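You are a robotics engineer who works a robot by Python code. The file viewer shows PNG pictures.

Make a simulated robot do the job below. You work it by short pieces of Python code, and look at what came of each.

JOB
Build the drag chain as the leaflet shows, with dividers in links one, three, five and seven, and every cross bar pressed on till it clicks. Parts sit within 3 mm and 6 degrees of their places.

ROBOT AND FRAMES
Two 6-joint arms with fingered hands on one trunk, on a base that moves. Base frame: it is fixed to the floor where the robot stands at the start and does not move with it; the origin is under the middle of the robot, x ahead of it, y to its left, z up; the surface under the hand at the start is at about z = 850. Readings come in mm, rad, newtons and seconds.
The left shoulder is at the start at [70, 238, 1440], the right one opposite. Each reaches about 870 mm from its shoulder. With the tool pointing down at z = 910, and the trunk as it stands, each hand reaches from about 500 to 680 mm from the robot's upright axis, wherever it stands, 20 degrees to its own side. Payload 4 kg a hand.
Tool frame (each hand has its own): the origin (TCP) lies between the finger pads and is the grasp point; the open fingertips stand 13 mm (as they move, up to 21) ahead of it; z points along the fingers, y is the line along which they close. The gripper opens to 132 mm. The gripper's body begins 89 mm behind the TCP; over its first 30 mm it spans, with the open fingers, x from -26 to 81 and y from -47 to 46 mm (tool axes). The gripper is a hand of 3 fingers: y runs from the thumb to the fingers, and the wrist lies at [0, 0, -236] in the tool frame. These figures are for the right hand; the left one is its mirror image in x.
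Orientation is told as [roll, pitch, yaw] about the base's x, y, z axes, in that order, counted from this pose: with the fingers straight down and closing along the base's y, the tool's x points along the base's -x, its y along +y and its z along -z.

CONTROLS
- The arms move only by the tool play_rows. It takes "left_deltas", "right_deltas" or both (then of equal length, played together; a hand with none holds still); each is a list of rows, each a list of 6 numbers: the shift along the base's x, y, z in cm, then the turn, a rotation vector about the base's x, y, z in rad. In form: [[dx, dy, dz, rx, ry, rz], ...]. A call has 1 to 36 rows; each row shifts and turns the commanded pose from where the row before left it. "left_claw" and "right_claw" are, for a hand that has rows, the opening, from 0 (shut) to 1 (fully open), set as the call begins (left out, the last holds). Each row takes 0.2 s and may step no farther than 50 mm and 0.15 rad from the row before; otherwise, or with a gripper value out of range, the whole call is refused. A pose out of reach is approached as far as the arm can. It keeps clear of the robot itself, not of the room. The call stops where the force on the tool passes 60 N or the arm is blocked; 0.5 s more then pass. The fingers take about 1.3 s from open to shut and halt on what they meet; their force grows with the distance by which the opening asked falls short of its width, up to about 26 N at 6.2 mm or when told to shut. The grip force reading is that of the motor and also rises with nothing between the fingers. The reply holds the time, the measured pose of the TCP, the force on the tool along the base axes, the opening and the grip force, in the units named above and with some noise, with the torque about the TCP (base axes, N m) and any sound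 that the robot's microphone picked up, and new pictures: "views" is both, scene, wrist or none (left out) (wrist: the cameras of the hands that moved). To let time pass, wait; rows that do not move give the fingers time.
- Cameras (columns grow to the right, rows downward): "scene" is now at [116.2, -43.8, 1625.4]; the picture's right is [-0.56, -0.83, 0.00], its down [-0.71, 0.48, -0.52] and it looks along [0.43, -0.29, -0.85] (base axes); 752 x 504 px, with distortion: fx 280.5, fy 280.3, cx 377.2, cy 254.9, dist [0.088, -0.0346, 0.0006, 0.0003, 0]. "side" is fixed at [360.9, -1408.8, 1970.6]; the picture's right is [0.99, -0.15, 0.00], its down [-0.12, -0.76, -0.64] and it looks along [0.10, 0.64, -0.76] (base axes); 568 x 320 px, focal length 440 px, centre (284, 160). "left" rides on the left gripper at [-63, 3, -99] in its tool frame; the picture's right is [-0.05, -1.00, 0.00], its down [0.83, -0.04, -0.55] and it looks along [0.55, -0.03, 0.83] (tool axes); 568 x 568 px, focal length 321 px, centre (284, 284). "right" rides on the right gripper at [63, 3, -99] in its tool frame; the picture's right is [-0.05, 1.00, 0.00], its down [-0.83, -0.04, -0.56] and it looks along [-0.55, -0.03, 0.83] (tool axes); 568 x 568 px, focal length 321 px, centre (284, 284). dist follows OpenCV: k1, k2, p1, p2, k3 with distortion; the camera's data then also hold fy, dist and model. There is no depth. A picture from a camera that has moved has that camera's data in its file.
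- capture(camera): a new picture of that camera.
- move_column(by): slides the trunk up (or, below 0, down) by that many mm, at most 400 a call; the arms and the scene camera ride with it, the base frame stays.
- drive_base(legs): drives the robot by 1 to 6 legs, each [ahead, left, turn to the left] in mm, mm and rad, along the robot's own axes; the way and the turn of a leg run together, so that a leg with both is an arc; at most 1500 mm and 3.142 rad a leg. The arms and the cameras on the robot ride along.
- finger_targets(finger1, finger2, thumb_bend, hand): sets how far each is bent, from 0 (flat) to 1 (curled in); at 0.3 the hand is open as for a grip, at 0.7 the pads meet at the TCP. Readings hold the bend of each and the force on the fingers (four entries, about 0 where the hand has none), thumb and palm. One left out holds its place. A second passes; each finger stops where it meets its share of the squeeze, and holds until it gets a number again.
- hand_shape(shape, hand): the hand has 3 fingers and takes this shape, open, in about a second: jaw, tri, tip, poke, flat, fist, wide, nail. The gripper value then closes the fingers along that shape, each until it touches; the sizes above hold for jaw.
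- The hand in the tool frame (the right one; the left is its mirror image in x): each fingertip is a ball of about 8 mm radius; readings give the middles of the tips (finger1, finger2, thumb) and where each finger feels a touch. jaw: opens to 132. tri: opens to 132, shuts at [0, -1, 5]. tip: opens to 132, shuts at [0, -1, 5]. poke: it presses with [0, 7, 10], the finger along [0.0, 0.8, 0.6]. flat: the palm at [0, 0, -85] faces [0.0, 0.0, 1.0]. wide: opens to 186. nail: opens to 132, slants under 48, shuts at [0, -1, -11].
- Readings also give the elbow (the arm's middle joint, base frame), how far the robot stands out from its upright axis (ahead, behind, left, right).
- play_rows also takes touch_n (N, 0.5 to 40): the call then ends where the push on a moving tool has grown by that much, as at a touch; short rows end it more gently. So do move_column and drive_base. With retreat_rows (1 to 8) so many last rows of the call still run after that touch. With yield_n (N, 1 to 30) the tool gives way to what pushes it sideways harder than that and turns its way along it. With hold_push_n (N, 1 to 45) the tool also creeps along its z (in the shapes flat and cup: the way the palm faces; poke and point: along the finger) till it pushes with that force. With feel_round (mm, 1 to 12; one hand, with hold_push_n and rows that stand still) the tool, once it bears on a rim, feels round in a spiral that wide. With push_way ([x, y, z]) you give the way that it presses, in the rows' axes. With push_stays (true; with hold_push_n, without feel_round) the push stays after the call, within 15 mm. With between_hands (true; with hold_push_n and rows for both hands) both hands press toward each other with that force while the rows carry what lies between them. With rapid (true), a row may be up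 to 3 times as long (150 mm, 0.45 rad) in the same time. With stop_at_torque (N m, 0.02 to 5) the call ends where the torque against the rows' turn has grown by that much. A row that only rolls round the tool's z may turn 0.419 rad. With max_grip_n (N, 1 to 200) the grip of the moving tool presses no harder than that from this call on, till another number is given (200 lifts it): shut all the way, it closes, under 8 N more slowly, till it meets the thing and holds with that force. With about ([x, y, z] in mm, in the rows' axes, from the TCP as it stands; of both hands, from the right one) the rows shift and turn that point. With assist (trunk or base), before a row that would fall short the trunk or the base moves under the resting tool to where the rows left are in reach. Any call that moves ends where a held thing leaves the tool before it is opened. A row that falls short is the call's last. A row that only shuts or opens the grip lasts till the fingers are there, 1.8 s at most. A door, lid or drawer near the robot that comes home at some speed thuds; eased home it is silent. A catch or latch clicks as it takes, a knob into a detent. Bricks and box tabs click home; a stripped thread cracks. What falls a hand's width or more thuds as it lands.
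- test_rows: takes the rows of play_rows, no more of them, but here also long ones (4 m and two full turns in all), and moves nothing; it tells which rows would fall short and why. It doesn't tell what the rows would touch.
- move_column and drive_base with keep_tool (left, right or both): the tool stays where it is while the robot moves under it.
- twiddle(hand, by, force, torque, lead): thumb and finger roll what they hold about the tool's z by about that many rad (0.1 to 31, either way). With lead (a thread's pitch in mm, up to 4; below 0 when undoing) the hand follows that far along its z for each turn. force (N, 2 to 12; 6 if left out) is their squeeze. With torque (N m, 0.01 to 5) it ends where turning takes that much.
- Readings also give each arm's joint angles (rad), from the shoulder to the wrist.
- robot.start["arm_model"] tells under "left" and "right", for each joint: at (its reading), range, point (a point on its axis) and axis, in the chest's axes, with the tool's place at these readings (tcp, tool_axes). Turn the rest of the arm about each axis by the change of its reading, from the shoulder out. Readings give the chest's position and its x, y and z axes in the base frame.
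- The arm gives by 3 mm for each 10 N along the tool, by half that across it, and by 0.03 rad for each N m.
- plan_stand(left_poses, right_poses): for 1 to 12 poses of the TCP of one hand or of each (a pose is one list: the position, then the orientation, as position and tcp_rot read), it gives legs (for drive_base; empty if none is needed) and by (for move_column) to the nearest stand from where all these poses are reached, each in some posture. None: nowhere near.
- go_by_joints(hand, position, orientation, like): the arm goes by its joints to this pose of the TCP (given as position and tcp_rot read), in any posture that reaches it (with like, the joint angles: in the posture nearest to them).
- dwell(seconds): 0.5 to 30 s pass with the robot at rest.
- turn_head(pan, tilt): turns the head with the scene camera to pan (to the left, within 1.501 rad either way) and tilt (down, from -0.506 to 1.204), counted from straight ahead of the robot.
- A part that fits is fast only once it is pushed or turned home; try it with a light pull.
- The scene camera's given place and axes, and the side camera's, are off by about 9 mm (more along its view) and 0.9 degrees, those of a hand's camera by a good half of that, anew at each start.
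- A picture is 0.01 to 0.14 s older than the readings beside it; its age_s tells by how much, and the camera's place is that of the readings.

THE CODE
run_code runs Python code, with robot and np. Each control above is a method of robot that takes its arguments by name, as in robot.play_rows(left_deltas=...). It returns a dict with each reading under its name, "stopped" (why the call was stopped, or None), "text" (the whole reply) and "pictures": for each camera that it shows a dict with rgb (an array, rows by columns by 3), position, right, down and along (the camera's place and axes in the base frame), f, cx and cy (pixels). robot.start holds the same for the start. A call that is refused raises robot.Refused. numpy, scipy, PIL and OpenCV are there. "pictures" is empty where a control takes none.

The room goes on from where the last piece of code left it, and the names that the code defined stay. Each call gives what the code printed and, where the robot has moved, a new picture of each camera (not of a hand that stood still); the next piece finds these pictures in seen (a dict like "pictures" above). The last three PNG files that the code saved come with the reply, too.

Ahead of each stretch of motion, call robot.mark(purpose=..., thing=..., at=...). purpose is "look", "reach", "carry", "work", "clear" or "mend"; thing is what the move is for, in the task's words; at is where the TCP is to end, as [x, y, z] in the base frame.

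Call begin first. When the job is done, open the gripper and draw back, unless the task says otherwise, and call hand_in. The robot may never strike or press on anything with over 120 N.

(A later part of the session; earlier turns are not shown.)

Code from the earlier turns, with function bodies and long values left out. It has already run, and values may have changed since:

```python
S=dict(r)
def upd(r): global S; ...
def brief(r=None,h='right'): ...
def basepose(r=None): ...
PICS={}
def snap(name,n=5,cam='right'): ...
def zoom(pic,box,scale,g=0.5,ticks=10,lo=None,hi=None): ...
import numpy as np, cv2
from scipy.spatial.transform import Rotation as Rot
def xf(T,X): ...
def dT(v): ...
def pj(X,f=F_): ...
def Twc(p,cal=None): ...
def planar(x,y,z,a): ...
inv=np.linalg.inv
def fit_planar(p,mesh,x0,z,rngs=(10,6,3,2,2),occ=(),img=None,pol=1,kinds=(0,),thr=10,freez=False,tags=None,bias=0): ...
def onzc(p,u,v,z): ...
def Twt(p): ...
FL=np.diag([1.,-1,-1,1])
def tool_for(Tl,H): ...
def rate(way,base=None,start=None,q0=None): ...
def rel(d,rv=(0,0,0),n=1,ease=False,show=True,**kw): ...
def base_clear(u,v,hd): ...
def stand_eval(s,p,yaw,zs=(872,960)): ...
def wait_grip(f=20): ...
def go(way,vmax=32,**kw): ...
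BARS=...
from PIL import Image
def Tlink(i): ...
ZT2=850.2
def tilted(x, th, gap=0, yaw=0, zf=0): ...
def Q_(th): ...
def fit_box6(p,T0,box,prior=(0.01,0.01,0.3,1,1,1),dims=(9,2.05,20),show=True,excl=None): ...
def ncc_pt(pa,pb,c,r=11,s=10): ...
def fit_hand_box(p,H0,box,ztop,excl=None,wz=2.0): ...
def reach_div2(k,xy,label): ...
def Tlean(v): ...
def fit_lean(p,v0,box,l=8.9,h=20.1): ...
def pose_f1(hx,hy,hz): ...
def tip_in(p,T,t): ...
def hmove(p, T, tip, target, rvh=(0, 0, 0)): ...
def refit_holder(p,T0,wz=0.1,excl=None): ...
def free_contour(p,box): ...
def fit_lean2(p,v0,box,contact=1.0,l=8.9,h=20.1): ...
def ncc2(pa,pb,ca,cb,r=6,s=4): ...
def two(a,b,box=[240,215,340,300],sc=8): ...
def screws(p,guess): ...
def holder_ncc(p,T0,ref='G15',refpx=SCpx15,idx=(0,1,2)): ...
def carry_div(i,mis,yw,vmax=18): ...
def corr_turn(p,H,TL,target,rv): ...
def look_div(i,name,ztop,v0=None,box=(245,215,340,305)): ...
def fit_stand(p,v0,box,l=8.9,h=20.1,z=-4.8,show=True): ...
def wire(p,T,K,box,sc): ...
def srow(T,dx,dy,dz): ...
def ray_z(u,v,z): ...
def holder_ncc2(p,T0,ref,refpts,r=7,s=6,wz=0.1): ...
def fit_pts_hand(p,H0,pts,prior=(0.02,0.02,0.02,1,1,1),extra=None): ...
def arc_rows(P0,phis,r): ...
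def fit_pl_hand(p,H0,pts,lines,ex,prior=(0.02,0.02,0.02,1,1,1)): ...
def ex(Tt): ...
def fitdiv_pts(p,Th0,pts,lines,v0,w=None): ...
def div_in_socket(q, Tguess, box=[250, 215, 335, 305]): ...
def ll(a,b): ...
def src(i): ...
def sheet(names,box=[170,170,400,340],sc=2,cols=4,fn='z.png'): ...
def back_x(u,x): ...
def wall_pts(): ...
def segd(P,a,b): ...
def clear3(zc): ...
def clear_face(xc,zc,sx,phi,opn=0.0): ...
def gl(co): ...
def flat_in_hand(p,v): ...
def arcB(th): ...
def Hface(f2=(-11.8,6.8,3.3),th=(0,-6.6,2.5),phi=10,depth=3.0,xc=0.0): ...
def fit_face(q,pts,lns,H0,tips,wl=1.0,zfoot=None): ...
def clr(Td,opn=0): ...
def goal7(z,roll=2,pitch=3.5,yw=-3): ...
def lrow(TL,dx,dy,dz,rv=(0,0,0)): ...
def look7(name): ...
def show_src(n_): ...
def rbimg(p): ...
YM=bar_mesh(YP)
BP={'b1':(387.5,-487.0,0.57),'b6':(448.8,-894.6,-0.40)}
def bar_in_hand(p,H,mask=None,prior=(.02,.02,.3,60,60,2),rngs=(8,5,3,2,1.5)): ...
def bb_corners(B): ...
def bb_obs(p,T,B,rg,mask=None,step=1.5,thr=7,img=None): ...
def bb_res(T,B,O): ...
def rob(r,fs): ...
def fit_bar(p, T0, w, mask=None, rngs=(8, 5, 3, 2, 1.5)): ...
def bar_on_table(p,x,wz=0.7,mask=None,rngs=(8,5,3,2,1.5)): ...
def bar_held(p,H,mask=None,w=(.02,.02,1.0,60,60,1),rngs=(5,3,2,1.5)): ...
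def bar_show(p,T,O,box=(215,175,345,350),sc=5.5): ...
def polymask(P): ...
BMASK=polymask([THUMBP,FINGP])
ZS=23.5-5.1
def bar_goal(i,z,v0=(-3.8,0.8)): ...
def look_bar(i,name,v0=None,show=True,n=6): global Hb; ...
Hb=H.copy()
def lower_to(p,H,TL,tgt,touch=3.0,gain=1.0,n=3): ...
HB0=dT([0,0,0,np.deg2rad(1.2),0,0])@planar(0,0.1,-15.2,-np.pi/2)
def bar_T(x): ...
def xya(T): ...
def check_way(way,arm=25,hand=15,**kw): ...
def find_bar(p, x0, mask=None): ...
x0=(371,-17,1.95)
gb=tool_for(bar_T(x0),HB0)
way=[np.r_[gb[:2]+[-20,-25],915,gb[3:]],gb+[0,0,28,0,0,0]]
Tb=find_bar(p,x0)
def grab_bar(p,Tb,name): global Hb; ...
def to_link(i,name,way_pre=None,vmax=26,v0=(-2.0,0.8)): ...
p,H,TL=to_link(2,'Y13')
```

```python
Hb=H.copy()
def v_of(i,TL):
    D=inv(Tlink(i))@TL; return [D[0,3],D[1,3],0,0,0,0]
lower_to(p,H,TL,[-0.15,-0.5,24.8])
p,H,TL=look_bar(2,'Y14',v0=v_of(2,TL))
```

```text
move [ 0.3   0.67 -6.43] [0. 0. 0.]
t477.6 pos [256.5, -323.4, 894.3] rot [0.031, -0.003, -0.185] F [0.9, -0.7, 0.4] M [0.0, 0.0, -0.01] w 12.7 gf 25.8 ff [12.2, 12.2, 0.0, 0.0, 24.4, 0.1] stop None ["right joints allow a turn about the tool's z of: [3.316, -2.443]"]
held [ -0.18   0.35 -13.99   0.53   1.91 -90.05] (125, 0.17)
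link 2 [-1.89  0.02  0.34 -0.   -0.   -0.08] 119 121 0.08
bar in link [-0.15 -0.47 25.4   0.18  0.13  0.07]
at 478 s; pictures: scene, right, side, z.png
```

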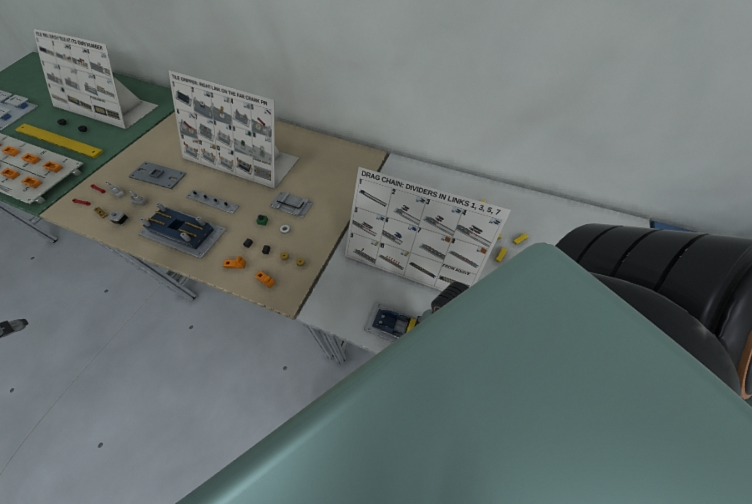

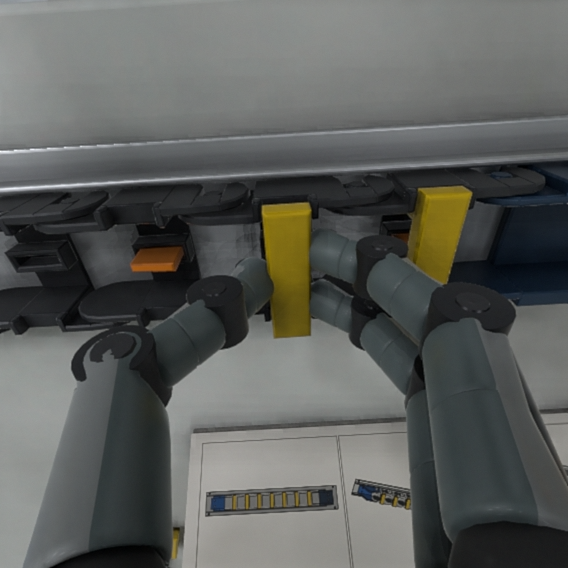

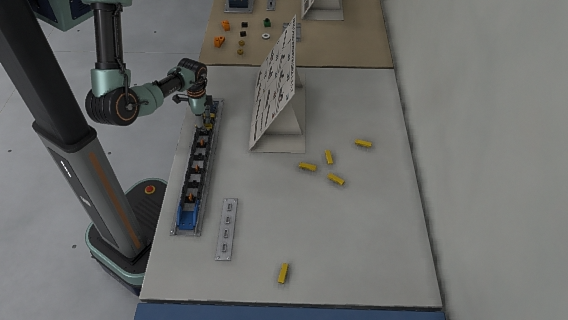

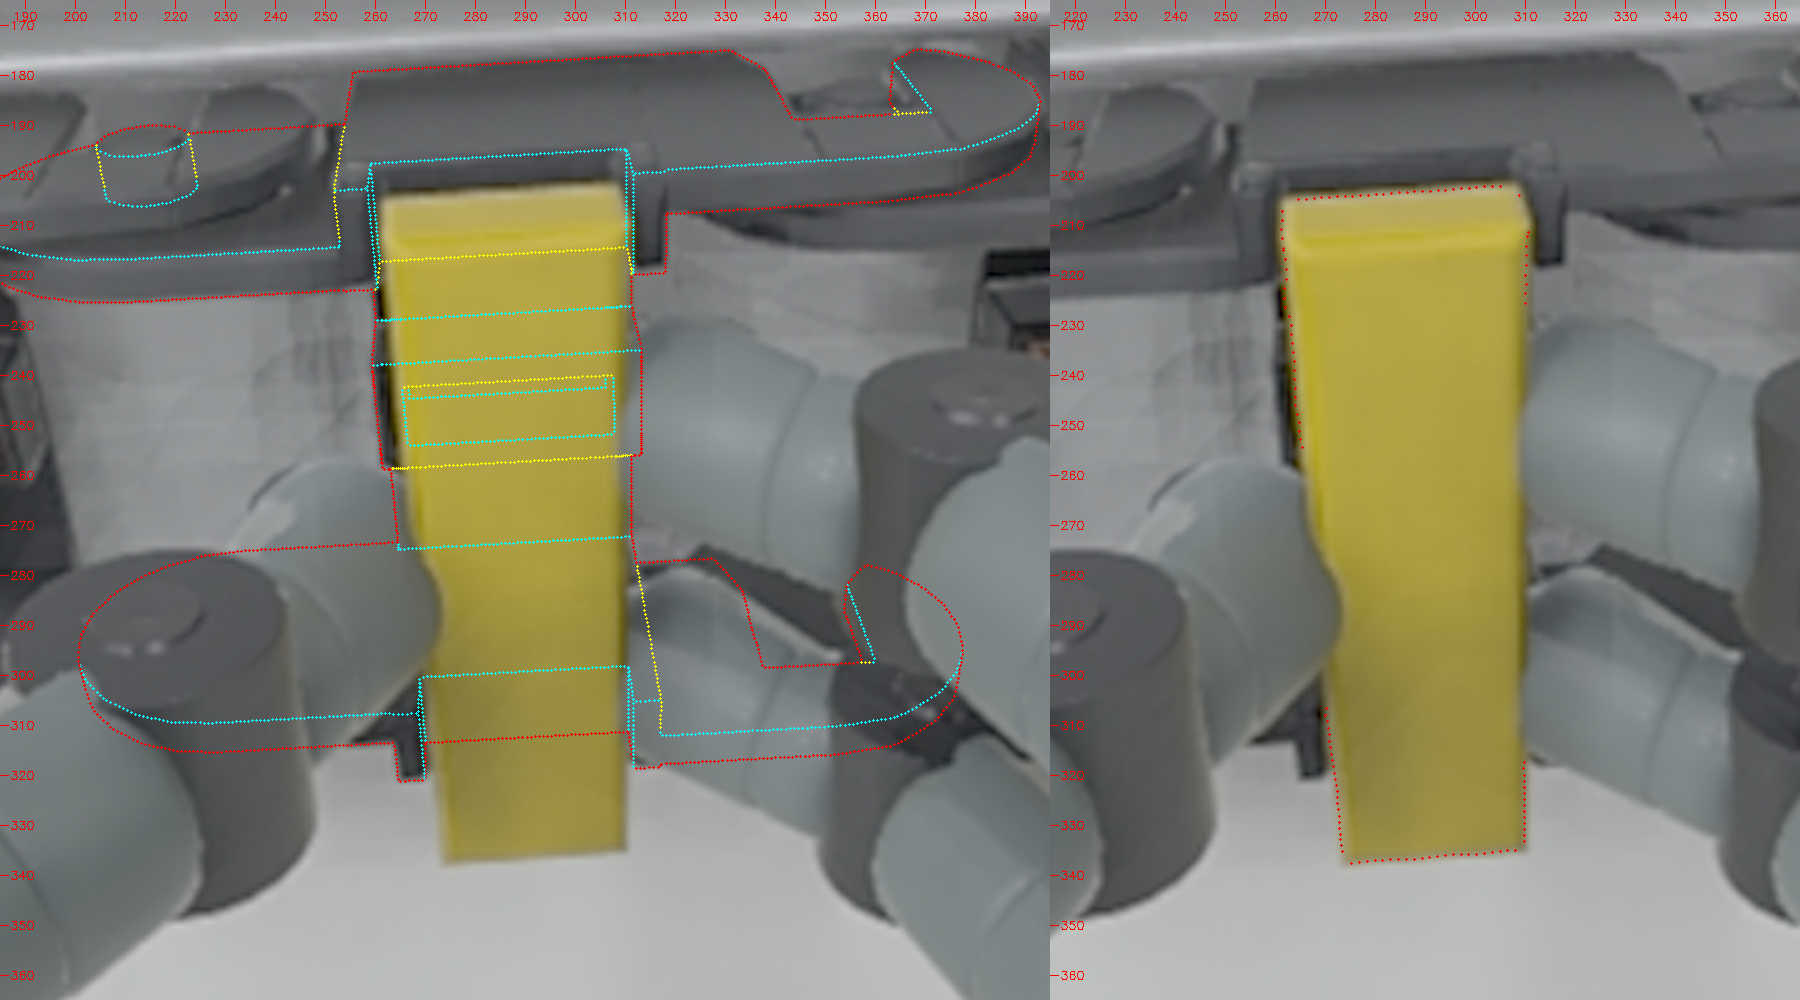

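```python
NM=['','one','two','three','four','five','six','seven']
def press_bar(i,p,H,TL,name):
    e=(inv(TL)@Twt(p)@FL@H)[:3,3]; dx,dy=-0.15-e[0],-0.55-e[1]; dx*=abs(dx)>0.35; dy*=abs(dy)>0.3; dz=e[2]-17.6+3.6; n=int(np.ceil((dz-0.6)/1.6))
    robot.mark(purpose='work',thing='cross bar on link '+NM[i],at=list(map(float,np.array(S['right_position'])-[0,0,e[2]-17.6])))
    upd(robot.play_rows(right_deltas=[lrow(TL,dx,dy,-0.6)]+[lrow(TL,0,0,-(dz-0.6)/n)]*n,touch_n=10)); brief(); print('HEARD',S.get('heard'),S.get('right_touch'))
    return look_bar(i,name,v0=v_of(i,TL))
p,H,TL=press_bar(2,p,H,TL,'Y15')
```

```text
t480.0 pos [256.6, -323.7, 886.8] rot [0.031, -0.003, -0.185] F [0.5, -0.7, 2.0] M [-0.01, -0.02, 0.02] w 12.7 gf 26.0 ff [11.9, 12.6, 0.1, 0.0, 24.6, 0.0] stop stopped in row 8 (right hand): the force on the tool changed by as much as was asked; the commanded pose now lies on the row's line, as far along as the tool got ["right joints allow a turn about the tool's z of: [3.316, -2.443]", 'heard: snap', "stopped in row 8 (right hand): the force on the tool changed by as much as was asked; the commanded pose now lies on the row's line, as far along as the tool got"]
HEARD snap [[11.5, 7.8, 4.3], [-10.5, 8.4, 4.0], [0.4, -8.0, 2.8]]
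held [ -0.22   0.66 -13.78   0.45   1.8  -90.18] (124, 0.08)
link 2 [-2.6   1.23  0.08  0.    0.01 -0.21] 149 151 0.11
bar in link [-0.16 -0.8  17.7   0.25  0.05  0.14]
at 480 s; pictures: scene, right, side, z.png
```

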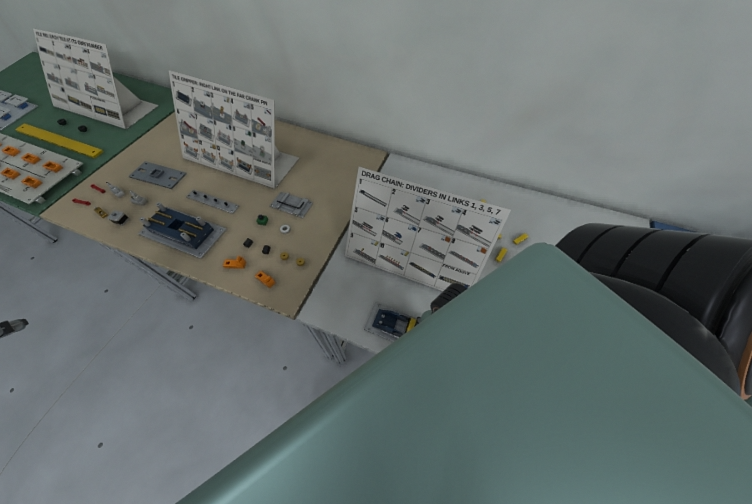

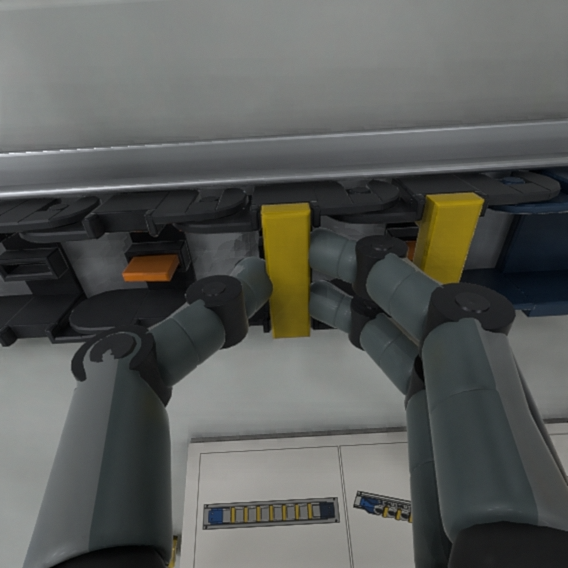

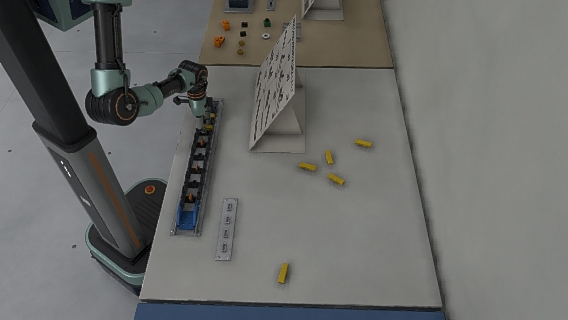

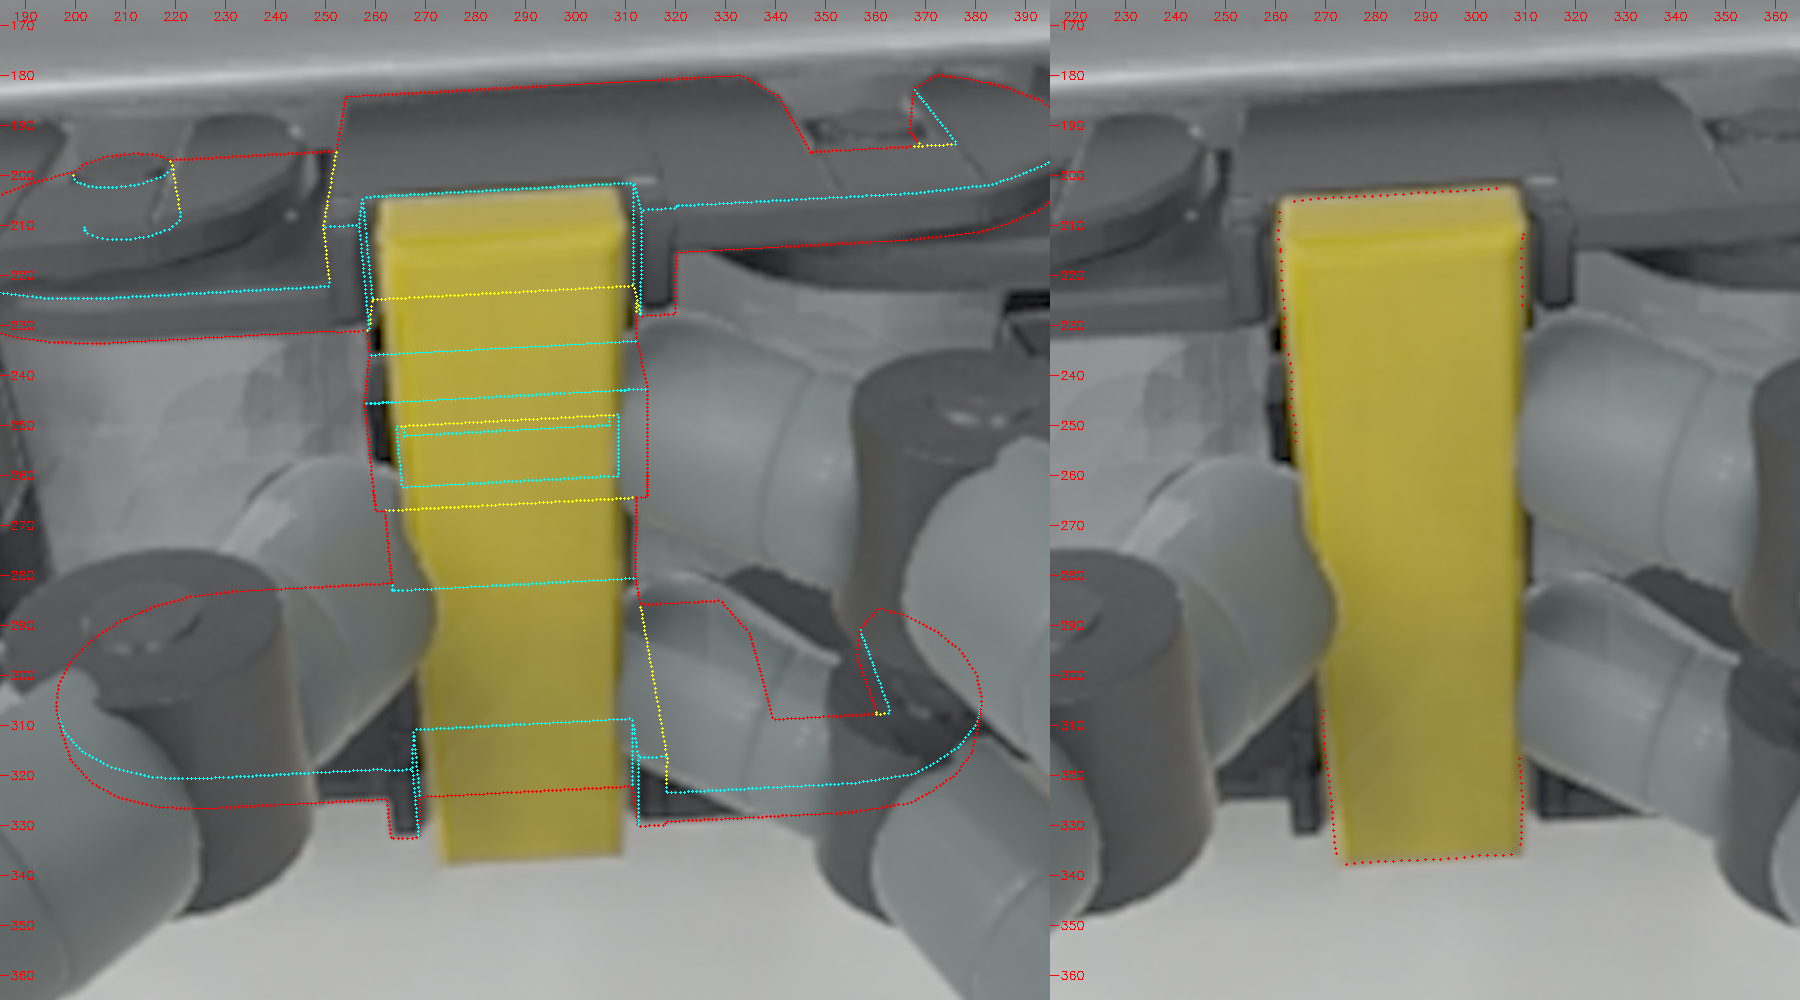

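```python
def pull_release(i,TL,name):
    z0=S['right_position'][2]; q=PICS[name[0]]; j=i+1 if i<7 else i-1
    upd(robot.play_rows(right_deltas=[lrow(TL,0,0,1.4)]*2,touch_n=7)); brief()
    p,H,TL2=look_bar(i,name[1],v0=v_of(i,TL),show=False,n=4); zz=(inv(TL2)@Twt(p)@FL@H)[2,3]
    print('hand rose',round(S['right_position'][2]-z0,1),'bar in link z',zz.round(2))
    Image.fromarray(np.vstack([zoom(PICS[k],[170,150,470,250],6) for k in name]).astype(np.uint8)).save('y.png')
    assert zz<18.5
    upd(robot.play_rows(right_deltas=[lrow(TL,0,0,-1.9)],touch_n=4)); brief()
    robot.mark(purpose='clear',thing='cross bar on link '+NM[i],at=list(map(float,np.array(S['right_position'])+[0,0,45])))
    upd(robot.play_rows(right_deltas=[[0]*6],right_claw=0.18)); brief(); print(S['right_fingertips'],S.get('right_touch'))
pull_release(2,TL,('Y15','Y16'))
for k,pk in (('b2','N11'),('b3','N11'),('b4','N11')):
    x_,qq=fit_planar(PICS[pk],YM,BARS[k],ZT2,rngs=(8,5,3,2,2),img=rbimg(PICS[pk]),thr=6); print(k,x_.round(2),qq); BP[k]=tuple(x_[:3])
BP['b5']=(793,-459,1.11)
for s in [(100,-320,70),(110,-330,70),(120,-350,70),(120,-400,70),(130,-420,72),(115,-232,62),(120,-300,66),(140,-350,76)]:
    o=stand_eval(s+(50,),BP['b5'],-26,zs=(865,925)); print(s,np.round(base_clear(*s)),[(e.round(1),int(c),q.round(2)[[0,1,3,5,6]].tolist()) for q,e,c in o])
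```

```text
t480.9 pos [256.5, -322.9, 888.0] rot [0.031, -0.003, -0.185] F [0.0, 2.0, -0.8] M [0.05, -0.01, -0.03] w 12.6 gf 25.6 ff [11.9, 12.9, 0.0, 0.0, 23.6, 0.0] stop None ["right joints allow a turn about the tool's z of: [3.316, -2.443]"]
held [ -0.11   0.6  -13.83   0.57   1.8  -90.23] (126, 0.08)
link 2 [-2.63  1.13  1.24  0.    0.01 -0.13] 149 152 0.12
bar in link [-0.13 -0.74 17.82  0.35  0.   -0.06]
hand rose 1.2 bar in link z 17.82
t481.4 pos [256.5, -323.9, 886.9] rot [0.031, -0.003, -0.185] F [0.7, 0.6, -0.4] M [0.02, 0.03, 0.02] w 12.6 gf 26.0 ff [11.8, 12.6, 0.0, 0.0, 23.8, 0.0] stop None ["right joints allow a turn about the tool's z of: [3.316, -2.443]"]
t482.7 pos [256.5, -324.0, 887.0] rot [0.031, -0.003, -0.185] F [0.2, -0.3, 0.0] M [0.03, -0.02, 0.0] w 23.9 gf 0.1 ff [0.0, 0.0, 0.1, 0.0, 0.1, 0.0] stop None ["right joints allow a turn about the tool's z of: [3.316, -2.443]"]
[[12.0, 19.9, 4.1], [-11.4, 19.0, 5.3], [-0.2, -20.3, 4.1]] None
b2 [ 588.45 -531.61    1.13  850.2 ] (62, 62, 0.1)
b3 [ 667.38 -502.4    -0.01  850.2 ] (48, 80, 0.11)
b4 [ 670.11 -598.24    0.78  850.2 ] (55, 55, 0.09)
(100, -320, 70) [ 59. 168.] [(13.2, 72, [0.45, 0.82, 0.03, -0.93, -1.25]), (0.2, 111, [-0.13, 1.0, 0.79, -1.09, -0.8])]
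(110, -330, 70) [ 49. 174.] [(0.1, 74, [0.23, 0.83, 0.34, -0.99, -1.05]), (0.1, 116, [-0.17, 1.01, 0.87, -1.09, -0.74])]
(120, -350, 70) [ 39. 166.] [(0.0, 70, [0.14, 0.82, 0.51, -1.03, -0.91]), (0.0, 119, [-0.16, 0.99, 0.93, -1.1, -0.66])]
(120, -400, 70) [ 39. 118.] [(0.2, 73, [0.34, 0.76, 0.37, -1.03, -0.91]), (0.0, 111, [0.03, 0.91, 0.87, -1.19, -0.64])]
(130, -420, 72) [26. 97.] [(0.0, 73, [0.23, 0.77, 0.52, -1.05, -0.81]), (0.0, 120, [-0.04, 0.93, 0.93, -1.18, -0.58])]
(115, -232, 62) [58. 81.] [(0.1, 73, [0.24, 0.82, 0.34, -1.0, -1.17]), (0.1, 107, [-0.15, 1.0, 0.87, -1.1, -0.87])]
(120, -300, 66) [ 46. 142.] [(0.0, 68, [0.14, 0.82, 0.52, -1.03, -0.97]), (0.0, 114, [-0.16, 0.99, 0.93, -1.11, -0.73])]
(140, -350, 76) [  9. 172.] [(0.0, 90, [-0.24, 0.92, 0.76, -0.94, -0.76]), (0.0, 154, [-0.57, 1.15, 1.07, -0.88, -0.56])]
at 483 s; pictures: scene, right, side, y.png
```

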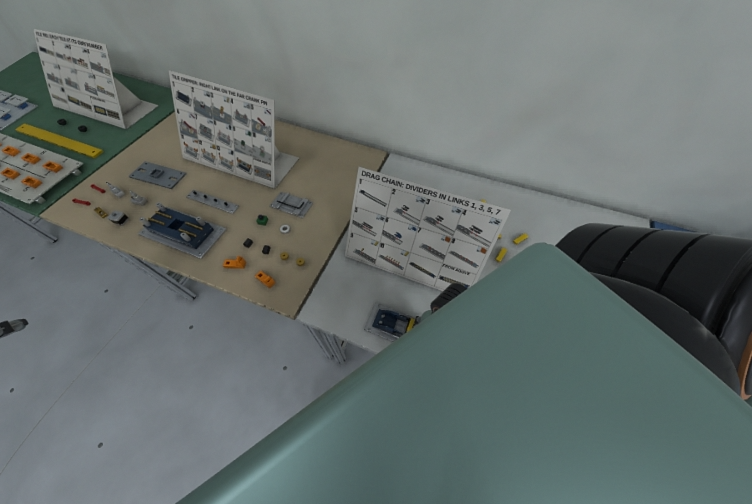

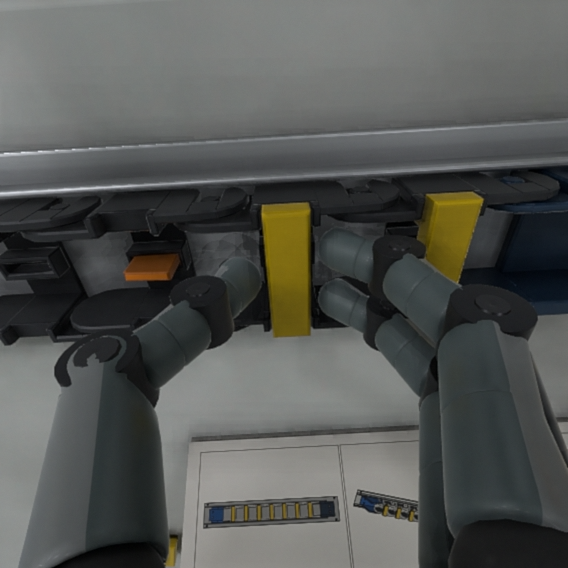

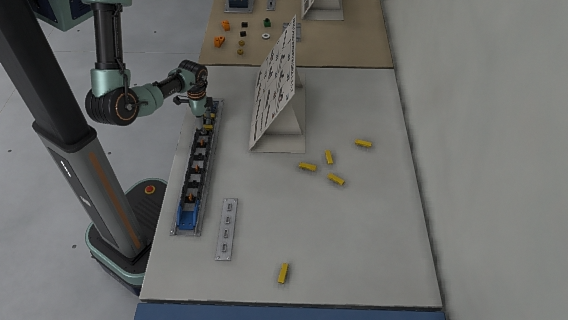

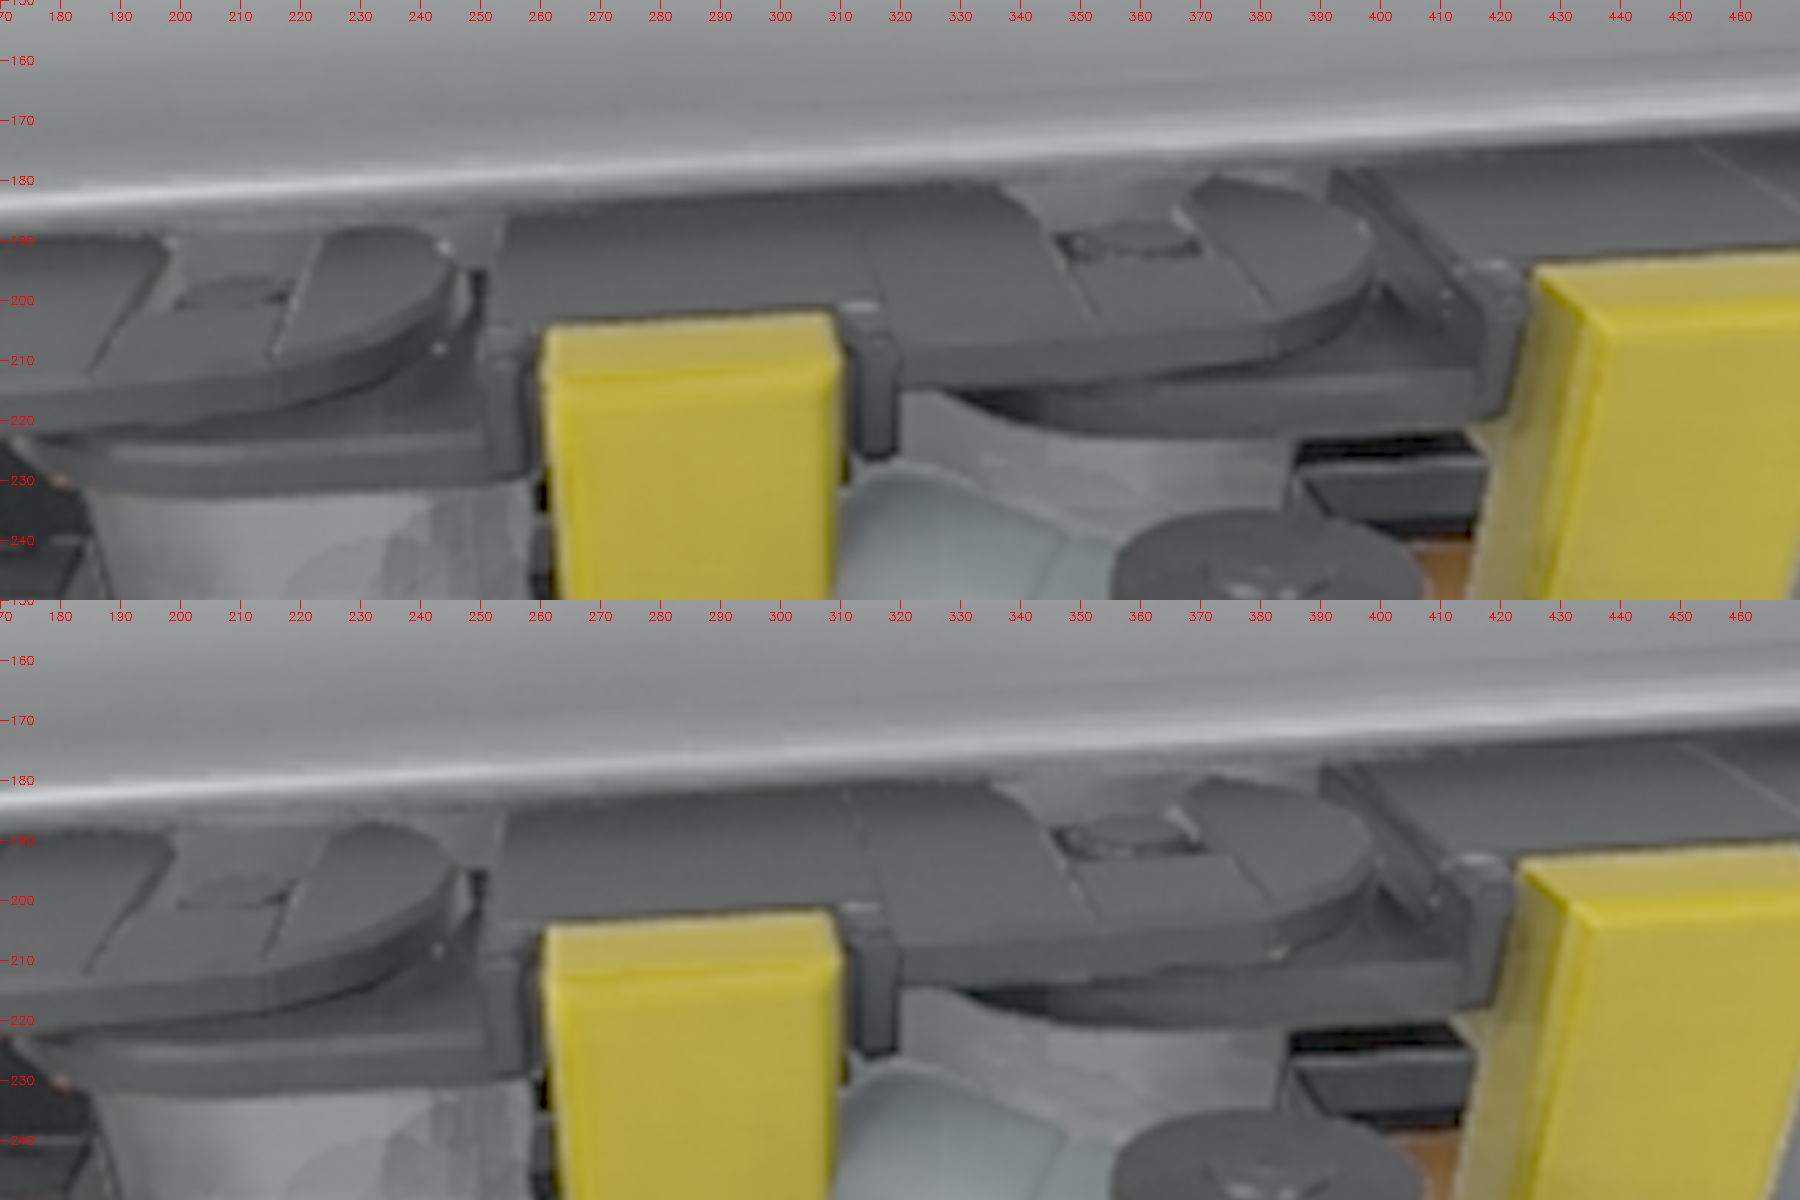

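```python
import inspect
for n in ['rel','go','path','rate','check_way','hand_clear','drive_sim','via_base','leg_to','stand_eval','base_clear','basepose','tool_for','bar_T','find_bar','grab_bar','to_link','lower_to','look_bar','press_bar','pull_release','v_of','snap','upd','brief']:
    try:
        print('#####',n); show_src(n)
    except Exception as e:
        print(n,'ERR',e)
```

```text
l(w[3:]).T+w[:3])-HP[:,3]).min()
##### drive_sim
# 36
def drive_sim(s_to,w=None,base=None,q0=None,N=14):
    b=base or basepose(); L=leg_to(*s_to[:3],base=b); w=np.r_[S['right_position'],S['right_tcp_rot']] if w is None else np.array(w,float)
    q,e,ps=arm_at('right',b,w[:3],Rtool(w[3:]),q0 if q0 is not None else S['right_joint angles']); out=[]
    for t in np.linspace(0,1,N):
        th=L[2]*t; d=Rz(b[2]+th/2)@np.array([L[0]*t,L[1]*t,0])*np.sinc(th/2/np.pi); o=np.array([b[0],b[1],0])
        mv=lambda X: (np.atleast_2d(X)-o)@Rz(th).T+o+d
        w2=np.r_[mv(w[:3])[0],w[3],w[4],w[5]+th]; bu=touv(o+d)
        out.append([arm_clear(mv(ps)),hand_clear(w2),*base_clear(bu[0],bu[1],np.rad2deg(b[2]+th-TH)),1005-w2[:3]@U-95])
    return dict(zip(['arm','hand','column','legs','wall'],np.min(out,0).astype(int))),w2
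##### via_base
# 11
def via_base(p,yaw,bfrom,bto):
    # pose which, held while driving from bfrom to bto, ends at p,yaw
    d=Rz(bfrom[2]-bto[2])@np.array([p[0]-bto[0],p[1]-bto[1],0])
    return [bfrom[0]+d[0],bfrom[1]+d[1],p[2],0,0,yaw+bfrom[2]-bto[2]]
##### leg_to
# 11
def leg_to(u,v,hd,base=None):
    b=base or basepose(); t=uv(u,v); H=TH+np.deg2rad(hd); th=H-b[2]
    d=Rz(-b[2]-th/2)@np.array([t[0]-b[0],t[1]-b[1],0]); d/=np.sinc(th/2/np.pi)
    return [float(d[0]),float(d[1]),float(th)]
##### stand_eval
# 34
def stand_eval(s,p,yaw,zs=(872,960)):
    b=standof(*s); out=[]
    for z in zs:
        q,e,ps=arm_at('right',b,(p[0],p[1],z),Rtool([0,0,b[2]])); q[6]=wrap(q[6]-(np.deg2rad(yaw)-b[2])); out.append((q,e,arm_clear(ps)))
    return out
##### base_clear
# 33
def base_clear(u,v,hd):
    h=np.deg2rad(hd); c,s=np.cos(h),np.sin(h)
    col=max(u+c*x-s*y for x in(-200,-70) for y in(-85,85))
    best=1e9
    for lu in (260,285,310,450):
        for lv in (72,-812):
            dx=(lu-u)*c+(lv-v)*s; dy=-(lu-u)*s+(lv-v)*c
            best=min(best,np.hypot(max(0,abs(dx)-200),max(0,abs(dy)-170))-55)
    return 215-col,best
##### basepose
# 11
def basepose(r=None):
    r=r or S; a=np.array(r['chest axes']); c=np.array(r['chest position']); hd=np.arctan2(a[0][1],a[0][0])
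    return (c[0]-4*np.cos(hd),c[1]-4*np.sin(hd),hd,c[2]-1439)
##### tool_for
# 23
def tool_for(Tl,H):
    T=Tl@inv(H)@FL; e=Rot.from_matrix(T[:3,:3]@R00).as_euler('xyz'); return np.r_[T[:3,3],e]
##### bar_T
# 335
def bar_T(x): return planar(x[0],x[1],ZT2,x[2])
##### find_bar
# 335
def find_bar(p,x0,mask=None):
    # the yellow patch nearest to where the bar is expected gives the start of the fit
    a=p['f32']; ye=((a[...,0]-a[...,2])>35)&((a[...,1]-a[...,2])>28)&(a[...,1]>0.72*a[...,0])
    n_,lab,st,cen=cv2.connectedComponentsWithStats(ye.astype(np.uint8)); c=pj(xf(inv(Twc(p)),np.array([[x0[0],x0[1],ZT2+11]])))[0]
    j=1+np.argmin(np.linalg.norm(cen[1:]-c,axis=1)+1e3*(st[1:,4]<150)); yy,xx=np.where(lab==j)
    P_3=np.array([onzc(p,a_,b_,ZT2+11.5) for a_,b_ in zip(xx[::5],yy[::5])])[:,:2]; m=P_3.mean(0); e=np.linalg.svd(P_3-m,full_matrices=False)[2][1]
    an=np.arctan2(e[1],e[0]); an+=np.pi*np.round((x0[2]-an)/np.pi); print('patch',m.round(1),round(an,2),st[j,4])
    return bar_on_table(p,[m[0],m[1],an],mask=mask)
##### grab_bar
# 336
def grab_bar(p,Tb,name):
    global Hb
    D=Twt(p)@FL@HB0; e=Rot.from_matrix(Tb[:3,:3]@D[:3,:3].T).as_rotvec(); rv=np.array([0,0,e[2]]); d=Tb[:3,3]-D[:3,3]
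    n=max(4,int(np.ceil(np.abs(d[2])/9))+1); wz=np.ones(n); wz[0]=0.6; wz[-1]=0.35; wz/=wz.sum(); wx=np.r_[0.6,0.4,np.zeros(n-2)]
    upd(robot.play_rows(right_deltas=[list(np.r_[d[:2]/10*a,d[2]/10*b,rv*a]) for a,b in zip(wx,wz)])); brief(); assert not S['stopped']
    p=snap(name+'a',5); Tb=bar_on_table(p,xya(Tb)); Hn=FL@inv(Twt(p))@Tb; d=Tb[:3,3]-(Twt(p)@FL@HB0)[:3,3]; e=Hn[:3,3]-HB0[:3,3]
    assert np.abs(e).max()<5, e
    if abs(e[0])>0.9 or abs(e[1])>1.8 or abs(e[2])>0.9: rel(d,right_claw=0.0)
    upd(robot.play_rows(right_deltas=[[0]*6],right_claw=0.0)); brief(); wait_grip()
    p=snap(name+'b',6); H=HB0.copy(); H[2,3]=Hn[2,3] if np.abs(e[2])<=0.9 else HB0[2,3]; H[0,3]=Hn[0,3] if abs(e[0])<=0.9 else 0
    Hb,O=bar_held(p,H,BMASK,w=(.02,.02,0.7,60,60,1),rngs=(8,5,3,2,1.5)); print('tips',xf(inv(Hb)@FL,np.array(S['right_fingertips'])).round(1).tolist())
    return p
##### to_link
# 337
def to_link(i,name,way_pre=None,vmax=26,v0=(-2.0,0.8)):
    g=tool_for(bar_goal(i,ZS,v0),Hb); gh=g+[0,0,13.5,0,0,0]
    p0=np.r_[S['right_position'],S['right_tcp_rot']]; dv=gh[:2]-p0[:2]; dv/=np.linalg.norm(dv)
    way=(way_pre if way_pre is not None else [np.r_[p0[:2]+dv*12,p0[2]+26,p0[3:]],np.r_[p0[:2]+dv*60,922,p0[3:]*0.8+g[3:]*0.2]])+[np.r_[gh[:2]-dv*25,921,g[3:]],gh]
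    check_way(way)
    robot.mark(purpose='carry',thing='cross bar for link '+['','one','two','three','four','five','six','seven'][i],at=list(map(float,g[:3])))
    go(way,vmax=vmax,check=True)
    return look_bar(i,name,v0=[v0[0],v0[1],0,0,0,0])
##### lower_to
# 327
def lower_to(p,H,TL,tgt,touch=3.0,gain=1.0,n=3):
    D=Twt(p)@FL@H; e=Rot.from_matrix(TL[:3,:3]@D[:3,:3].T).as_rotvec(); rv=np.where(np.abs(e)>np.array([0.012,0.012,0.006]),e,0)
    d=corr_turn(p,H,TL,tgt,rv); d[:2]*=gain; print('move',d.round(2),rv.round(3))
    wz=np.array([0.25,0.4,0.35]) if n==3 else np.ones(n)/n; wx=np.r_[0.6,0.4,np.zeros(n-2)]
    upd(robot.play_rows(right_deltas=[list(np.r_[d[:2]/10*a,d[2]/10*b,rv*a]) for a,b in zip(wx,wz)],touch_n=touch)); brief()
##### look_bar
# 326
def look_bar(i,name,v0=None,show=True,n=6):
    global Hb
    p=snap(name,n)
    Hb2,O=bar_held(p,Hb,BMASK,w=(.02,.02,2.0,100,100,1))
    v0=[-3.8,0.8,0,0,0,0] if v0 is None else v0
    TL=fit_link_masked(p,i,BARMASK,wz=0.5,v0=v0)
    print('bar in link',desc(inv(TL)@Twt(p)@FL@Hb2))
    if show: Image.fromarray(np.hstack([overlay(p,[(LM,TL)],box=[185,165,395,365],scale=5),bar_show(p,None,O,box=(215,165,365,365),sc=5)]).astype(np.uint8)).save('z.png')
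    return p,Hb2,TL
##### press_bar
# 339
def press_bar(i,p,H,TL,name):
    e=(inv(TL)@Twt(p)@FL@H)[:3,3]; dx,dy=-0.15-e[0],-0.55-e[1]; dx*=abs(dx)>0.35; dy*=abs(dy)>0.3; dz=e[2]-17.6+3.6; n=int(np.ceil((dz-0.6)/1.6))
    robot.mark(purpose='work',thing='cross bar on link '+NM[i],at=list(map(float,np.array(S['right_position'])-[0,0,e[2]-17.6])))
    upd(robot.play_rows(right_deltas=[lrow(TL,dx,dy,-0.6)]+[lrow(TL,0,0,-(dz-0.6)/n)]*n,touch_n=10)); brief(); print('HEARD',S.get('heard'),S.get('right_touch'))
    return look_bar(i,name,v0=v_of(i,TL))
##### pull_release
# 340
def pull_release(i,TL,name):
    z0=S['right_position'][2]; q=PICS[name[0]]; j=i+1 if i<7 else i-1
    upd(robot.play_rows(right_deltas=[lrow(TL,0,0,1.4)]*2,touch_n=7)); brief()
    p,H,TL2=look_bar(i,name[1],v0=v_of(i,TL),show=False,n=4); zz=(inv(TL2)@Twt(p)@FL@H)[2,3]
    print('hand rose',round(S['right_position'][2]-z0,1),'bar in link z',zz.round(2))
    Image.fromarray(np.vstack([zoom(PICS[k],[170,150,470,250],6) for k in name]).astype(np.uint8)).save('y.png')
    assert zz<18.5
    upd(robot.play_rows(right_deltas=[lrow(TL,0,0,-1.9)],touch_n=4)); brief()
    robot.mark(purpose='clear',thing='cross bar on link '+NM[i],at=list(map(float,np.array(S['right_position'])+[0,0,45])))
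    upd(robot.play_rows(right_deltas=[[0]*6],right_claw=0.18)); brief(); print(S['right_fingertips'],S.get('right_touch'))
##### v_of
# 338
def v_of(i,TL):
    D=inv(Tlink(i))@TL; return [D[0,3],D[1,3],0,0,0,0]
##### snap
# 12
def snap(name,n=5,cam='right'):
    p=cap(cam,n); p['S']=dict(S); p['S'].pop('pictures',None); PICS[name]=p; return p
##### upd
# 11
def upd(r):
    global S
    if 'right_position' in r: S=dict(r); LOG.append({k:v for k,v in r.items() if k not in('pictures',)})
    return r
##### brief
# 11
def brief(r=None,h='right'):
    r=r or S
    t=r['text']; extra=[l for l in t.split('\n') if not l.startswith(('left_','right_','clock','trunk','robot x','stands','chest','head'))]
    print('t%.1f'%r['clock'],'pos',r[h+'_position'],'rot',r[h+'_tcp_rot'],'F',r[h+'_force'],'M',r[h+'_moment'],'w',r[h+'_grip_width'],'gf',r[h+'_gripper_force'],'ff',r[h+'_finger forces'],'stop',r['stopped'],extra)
at 483 s; pictures: none, as the robot has not moved
```

```python
for n in ['rel','go','path','rate','check_way','hand_clear','arm_clear','arm_at','standof','bar_goal','bar_on_table']:
    try:
        print('#####',n); show_src(n)
    except Exception as e:
        print(n,'ERR',e)
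print(BP, HB0.round(2), basepose(), S['right_joint angles'], S['right_position'], S['right_tcp_rot'])
```

```text
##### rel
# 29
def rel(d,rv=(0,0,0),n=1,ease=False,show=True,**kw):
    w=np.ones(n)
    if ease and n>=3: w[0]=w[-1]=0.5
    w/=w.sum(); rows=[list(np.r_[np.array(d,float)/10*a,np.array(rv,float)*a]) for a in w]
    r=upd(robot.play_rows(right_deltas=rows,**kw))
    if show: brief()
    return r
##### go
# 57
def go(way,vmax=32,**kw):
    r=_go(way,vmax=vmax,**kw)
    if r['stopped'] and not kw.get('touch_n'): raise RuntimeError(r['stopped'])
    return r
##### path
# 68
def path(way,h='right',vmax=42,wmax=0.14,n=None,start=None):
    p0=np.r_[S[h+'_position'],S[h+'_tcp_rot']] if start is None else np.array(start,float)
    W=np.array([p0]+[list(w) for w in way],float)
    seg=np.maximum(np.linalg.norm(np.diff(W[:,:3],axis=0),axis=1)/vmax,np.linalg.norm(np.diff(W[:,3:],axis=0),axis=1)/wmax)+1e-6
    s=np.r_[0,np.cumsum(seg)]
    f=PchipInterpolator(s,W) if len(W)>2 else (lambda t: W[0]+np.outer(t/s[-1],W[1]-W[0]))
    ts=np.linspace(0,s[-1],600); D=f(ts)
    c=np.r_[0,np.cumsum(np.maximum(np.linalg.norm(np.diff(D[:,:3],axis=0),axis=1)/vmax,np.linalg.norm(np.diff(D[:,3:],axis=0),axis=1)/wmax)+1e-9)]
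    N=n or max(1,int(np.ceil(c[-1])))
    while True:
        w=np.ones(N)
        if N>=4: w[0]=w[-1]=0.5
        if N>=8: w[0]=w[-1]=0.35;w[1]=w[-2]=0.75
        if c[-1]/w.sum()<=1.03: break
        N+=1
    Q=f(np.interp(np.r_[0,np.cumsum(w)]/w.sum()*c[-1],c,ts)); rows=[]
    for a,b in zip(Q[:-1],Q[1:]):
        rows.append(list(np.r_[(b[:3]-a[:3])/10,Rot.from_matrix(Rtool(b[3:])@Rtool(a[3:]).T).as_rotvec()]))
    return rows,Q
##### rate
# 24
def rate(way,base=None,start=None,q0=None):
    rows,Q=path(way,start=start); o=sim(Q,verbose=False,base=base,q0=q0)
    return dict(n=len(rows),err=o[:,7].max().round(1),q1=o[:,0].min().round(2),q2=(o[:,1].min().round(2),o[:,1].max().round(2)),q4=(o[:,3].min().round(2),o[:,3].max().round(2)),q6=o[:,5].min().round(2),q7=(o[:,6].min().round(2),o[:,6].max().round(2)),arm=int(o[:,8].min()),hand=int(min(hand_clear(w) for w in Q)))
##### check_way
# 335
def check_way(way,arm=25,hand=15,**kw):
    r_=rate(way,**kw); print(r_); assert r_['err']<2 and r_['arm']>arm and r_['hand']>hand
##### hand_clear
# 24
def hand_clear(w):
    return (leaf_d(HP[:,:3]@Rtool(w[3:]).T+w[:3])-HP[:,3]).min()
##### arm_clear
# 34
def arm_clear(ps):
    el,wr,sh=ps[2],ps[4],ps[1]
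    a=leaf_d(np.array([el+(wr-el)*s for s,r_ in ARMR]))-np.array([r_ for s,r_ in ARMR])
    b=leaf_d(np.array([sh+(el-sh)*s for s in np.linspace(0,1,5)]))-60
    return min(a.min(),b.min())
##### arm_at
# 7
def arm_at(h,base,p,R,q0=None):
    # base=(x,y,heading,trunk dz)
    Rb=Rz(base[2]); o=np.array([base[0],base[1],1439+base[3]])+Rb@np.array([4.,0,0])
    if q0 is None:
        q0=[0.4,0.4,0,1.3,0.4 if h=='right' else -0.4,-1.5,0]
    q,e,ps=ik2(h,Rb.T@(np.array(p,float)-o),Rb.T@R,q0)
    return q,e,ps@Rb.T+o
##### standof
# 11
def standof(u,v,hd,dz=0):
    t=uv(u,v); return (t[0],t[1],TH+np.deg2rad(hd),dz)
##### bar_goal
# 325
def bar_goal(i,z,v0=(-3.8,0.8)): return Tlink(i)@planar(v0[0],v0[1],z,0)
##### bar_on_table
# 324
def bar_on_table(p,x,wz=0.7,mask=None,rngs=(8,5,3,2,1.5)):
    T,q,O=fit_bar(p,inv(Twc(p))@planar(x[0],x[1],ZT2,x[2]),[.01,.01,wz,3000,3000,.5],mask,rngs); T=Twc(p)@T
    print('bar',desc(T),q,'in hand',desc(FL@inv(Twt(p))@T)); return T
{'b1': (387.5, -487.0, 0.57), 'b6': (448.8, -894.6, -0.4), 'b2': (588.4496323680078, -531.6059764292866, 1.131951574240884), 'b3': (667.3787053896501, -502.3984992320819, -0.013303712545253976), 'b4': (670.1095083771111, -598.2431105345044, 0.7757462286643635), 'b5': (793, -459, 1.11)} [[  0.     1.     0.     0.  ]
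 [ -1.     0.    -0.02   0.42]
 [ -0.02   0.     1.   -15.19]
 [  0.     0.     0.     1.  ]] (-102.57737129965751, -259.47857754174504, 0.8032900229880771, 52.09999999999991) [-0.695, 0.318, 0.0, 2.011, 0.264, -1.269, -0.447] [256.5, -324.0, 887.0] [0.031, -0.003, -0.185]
at 483 s; pictures: none, as the robot has not moved
```

```python
a=robot.capture(camera='scene'); b=robot.capture(camera='side')
ra=a['pictures']['scene']['rgb'] if 'pictures' in a else a['rgb']
rb=b['pictures']['side']['rgb'] if 'pictures' in b else b['rgb']
Image.fromarray(np.array(ra).astype(np.uint8)).resize((1504,1008),Image.LANCZOS).save('z.png')
Image.fromarray(np.array(rb).astype(np.uint8)).resize((1704,960),Image.LANCZOS).save('y.png')
```

```text
at 483 s; pictures: z.png, y.png
```

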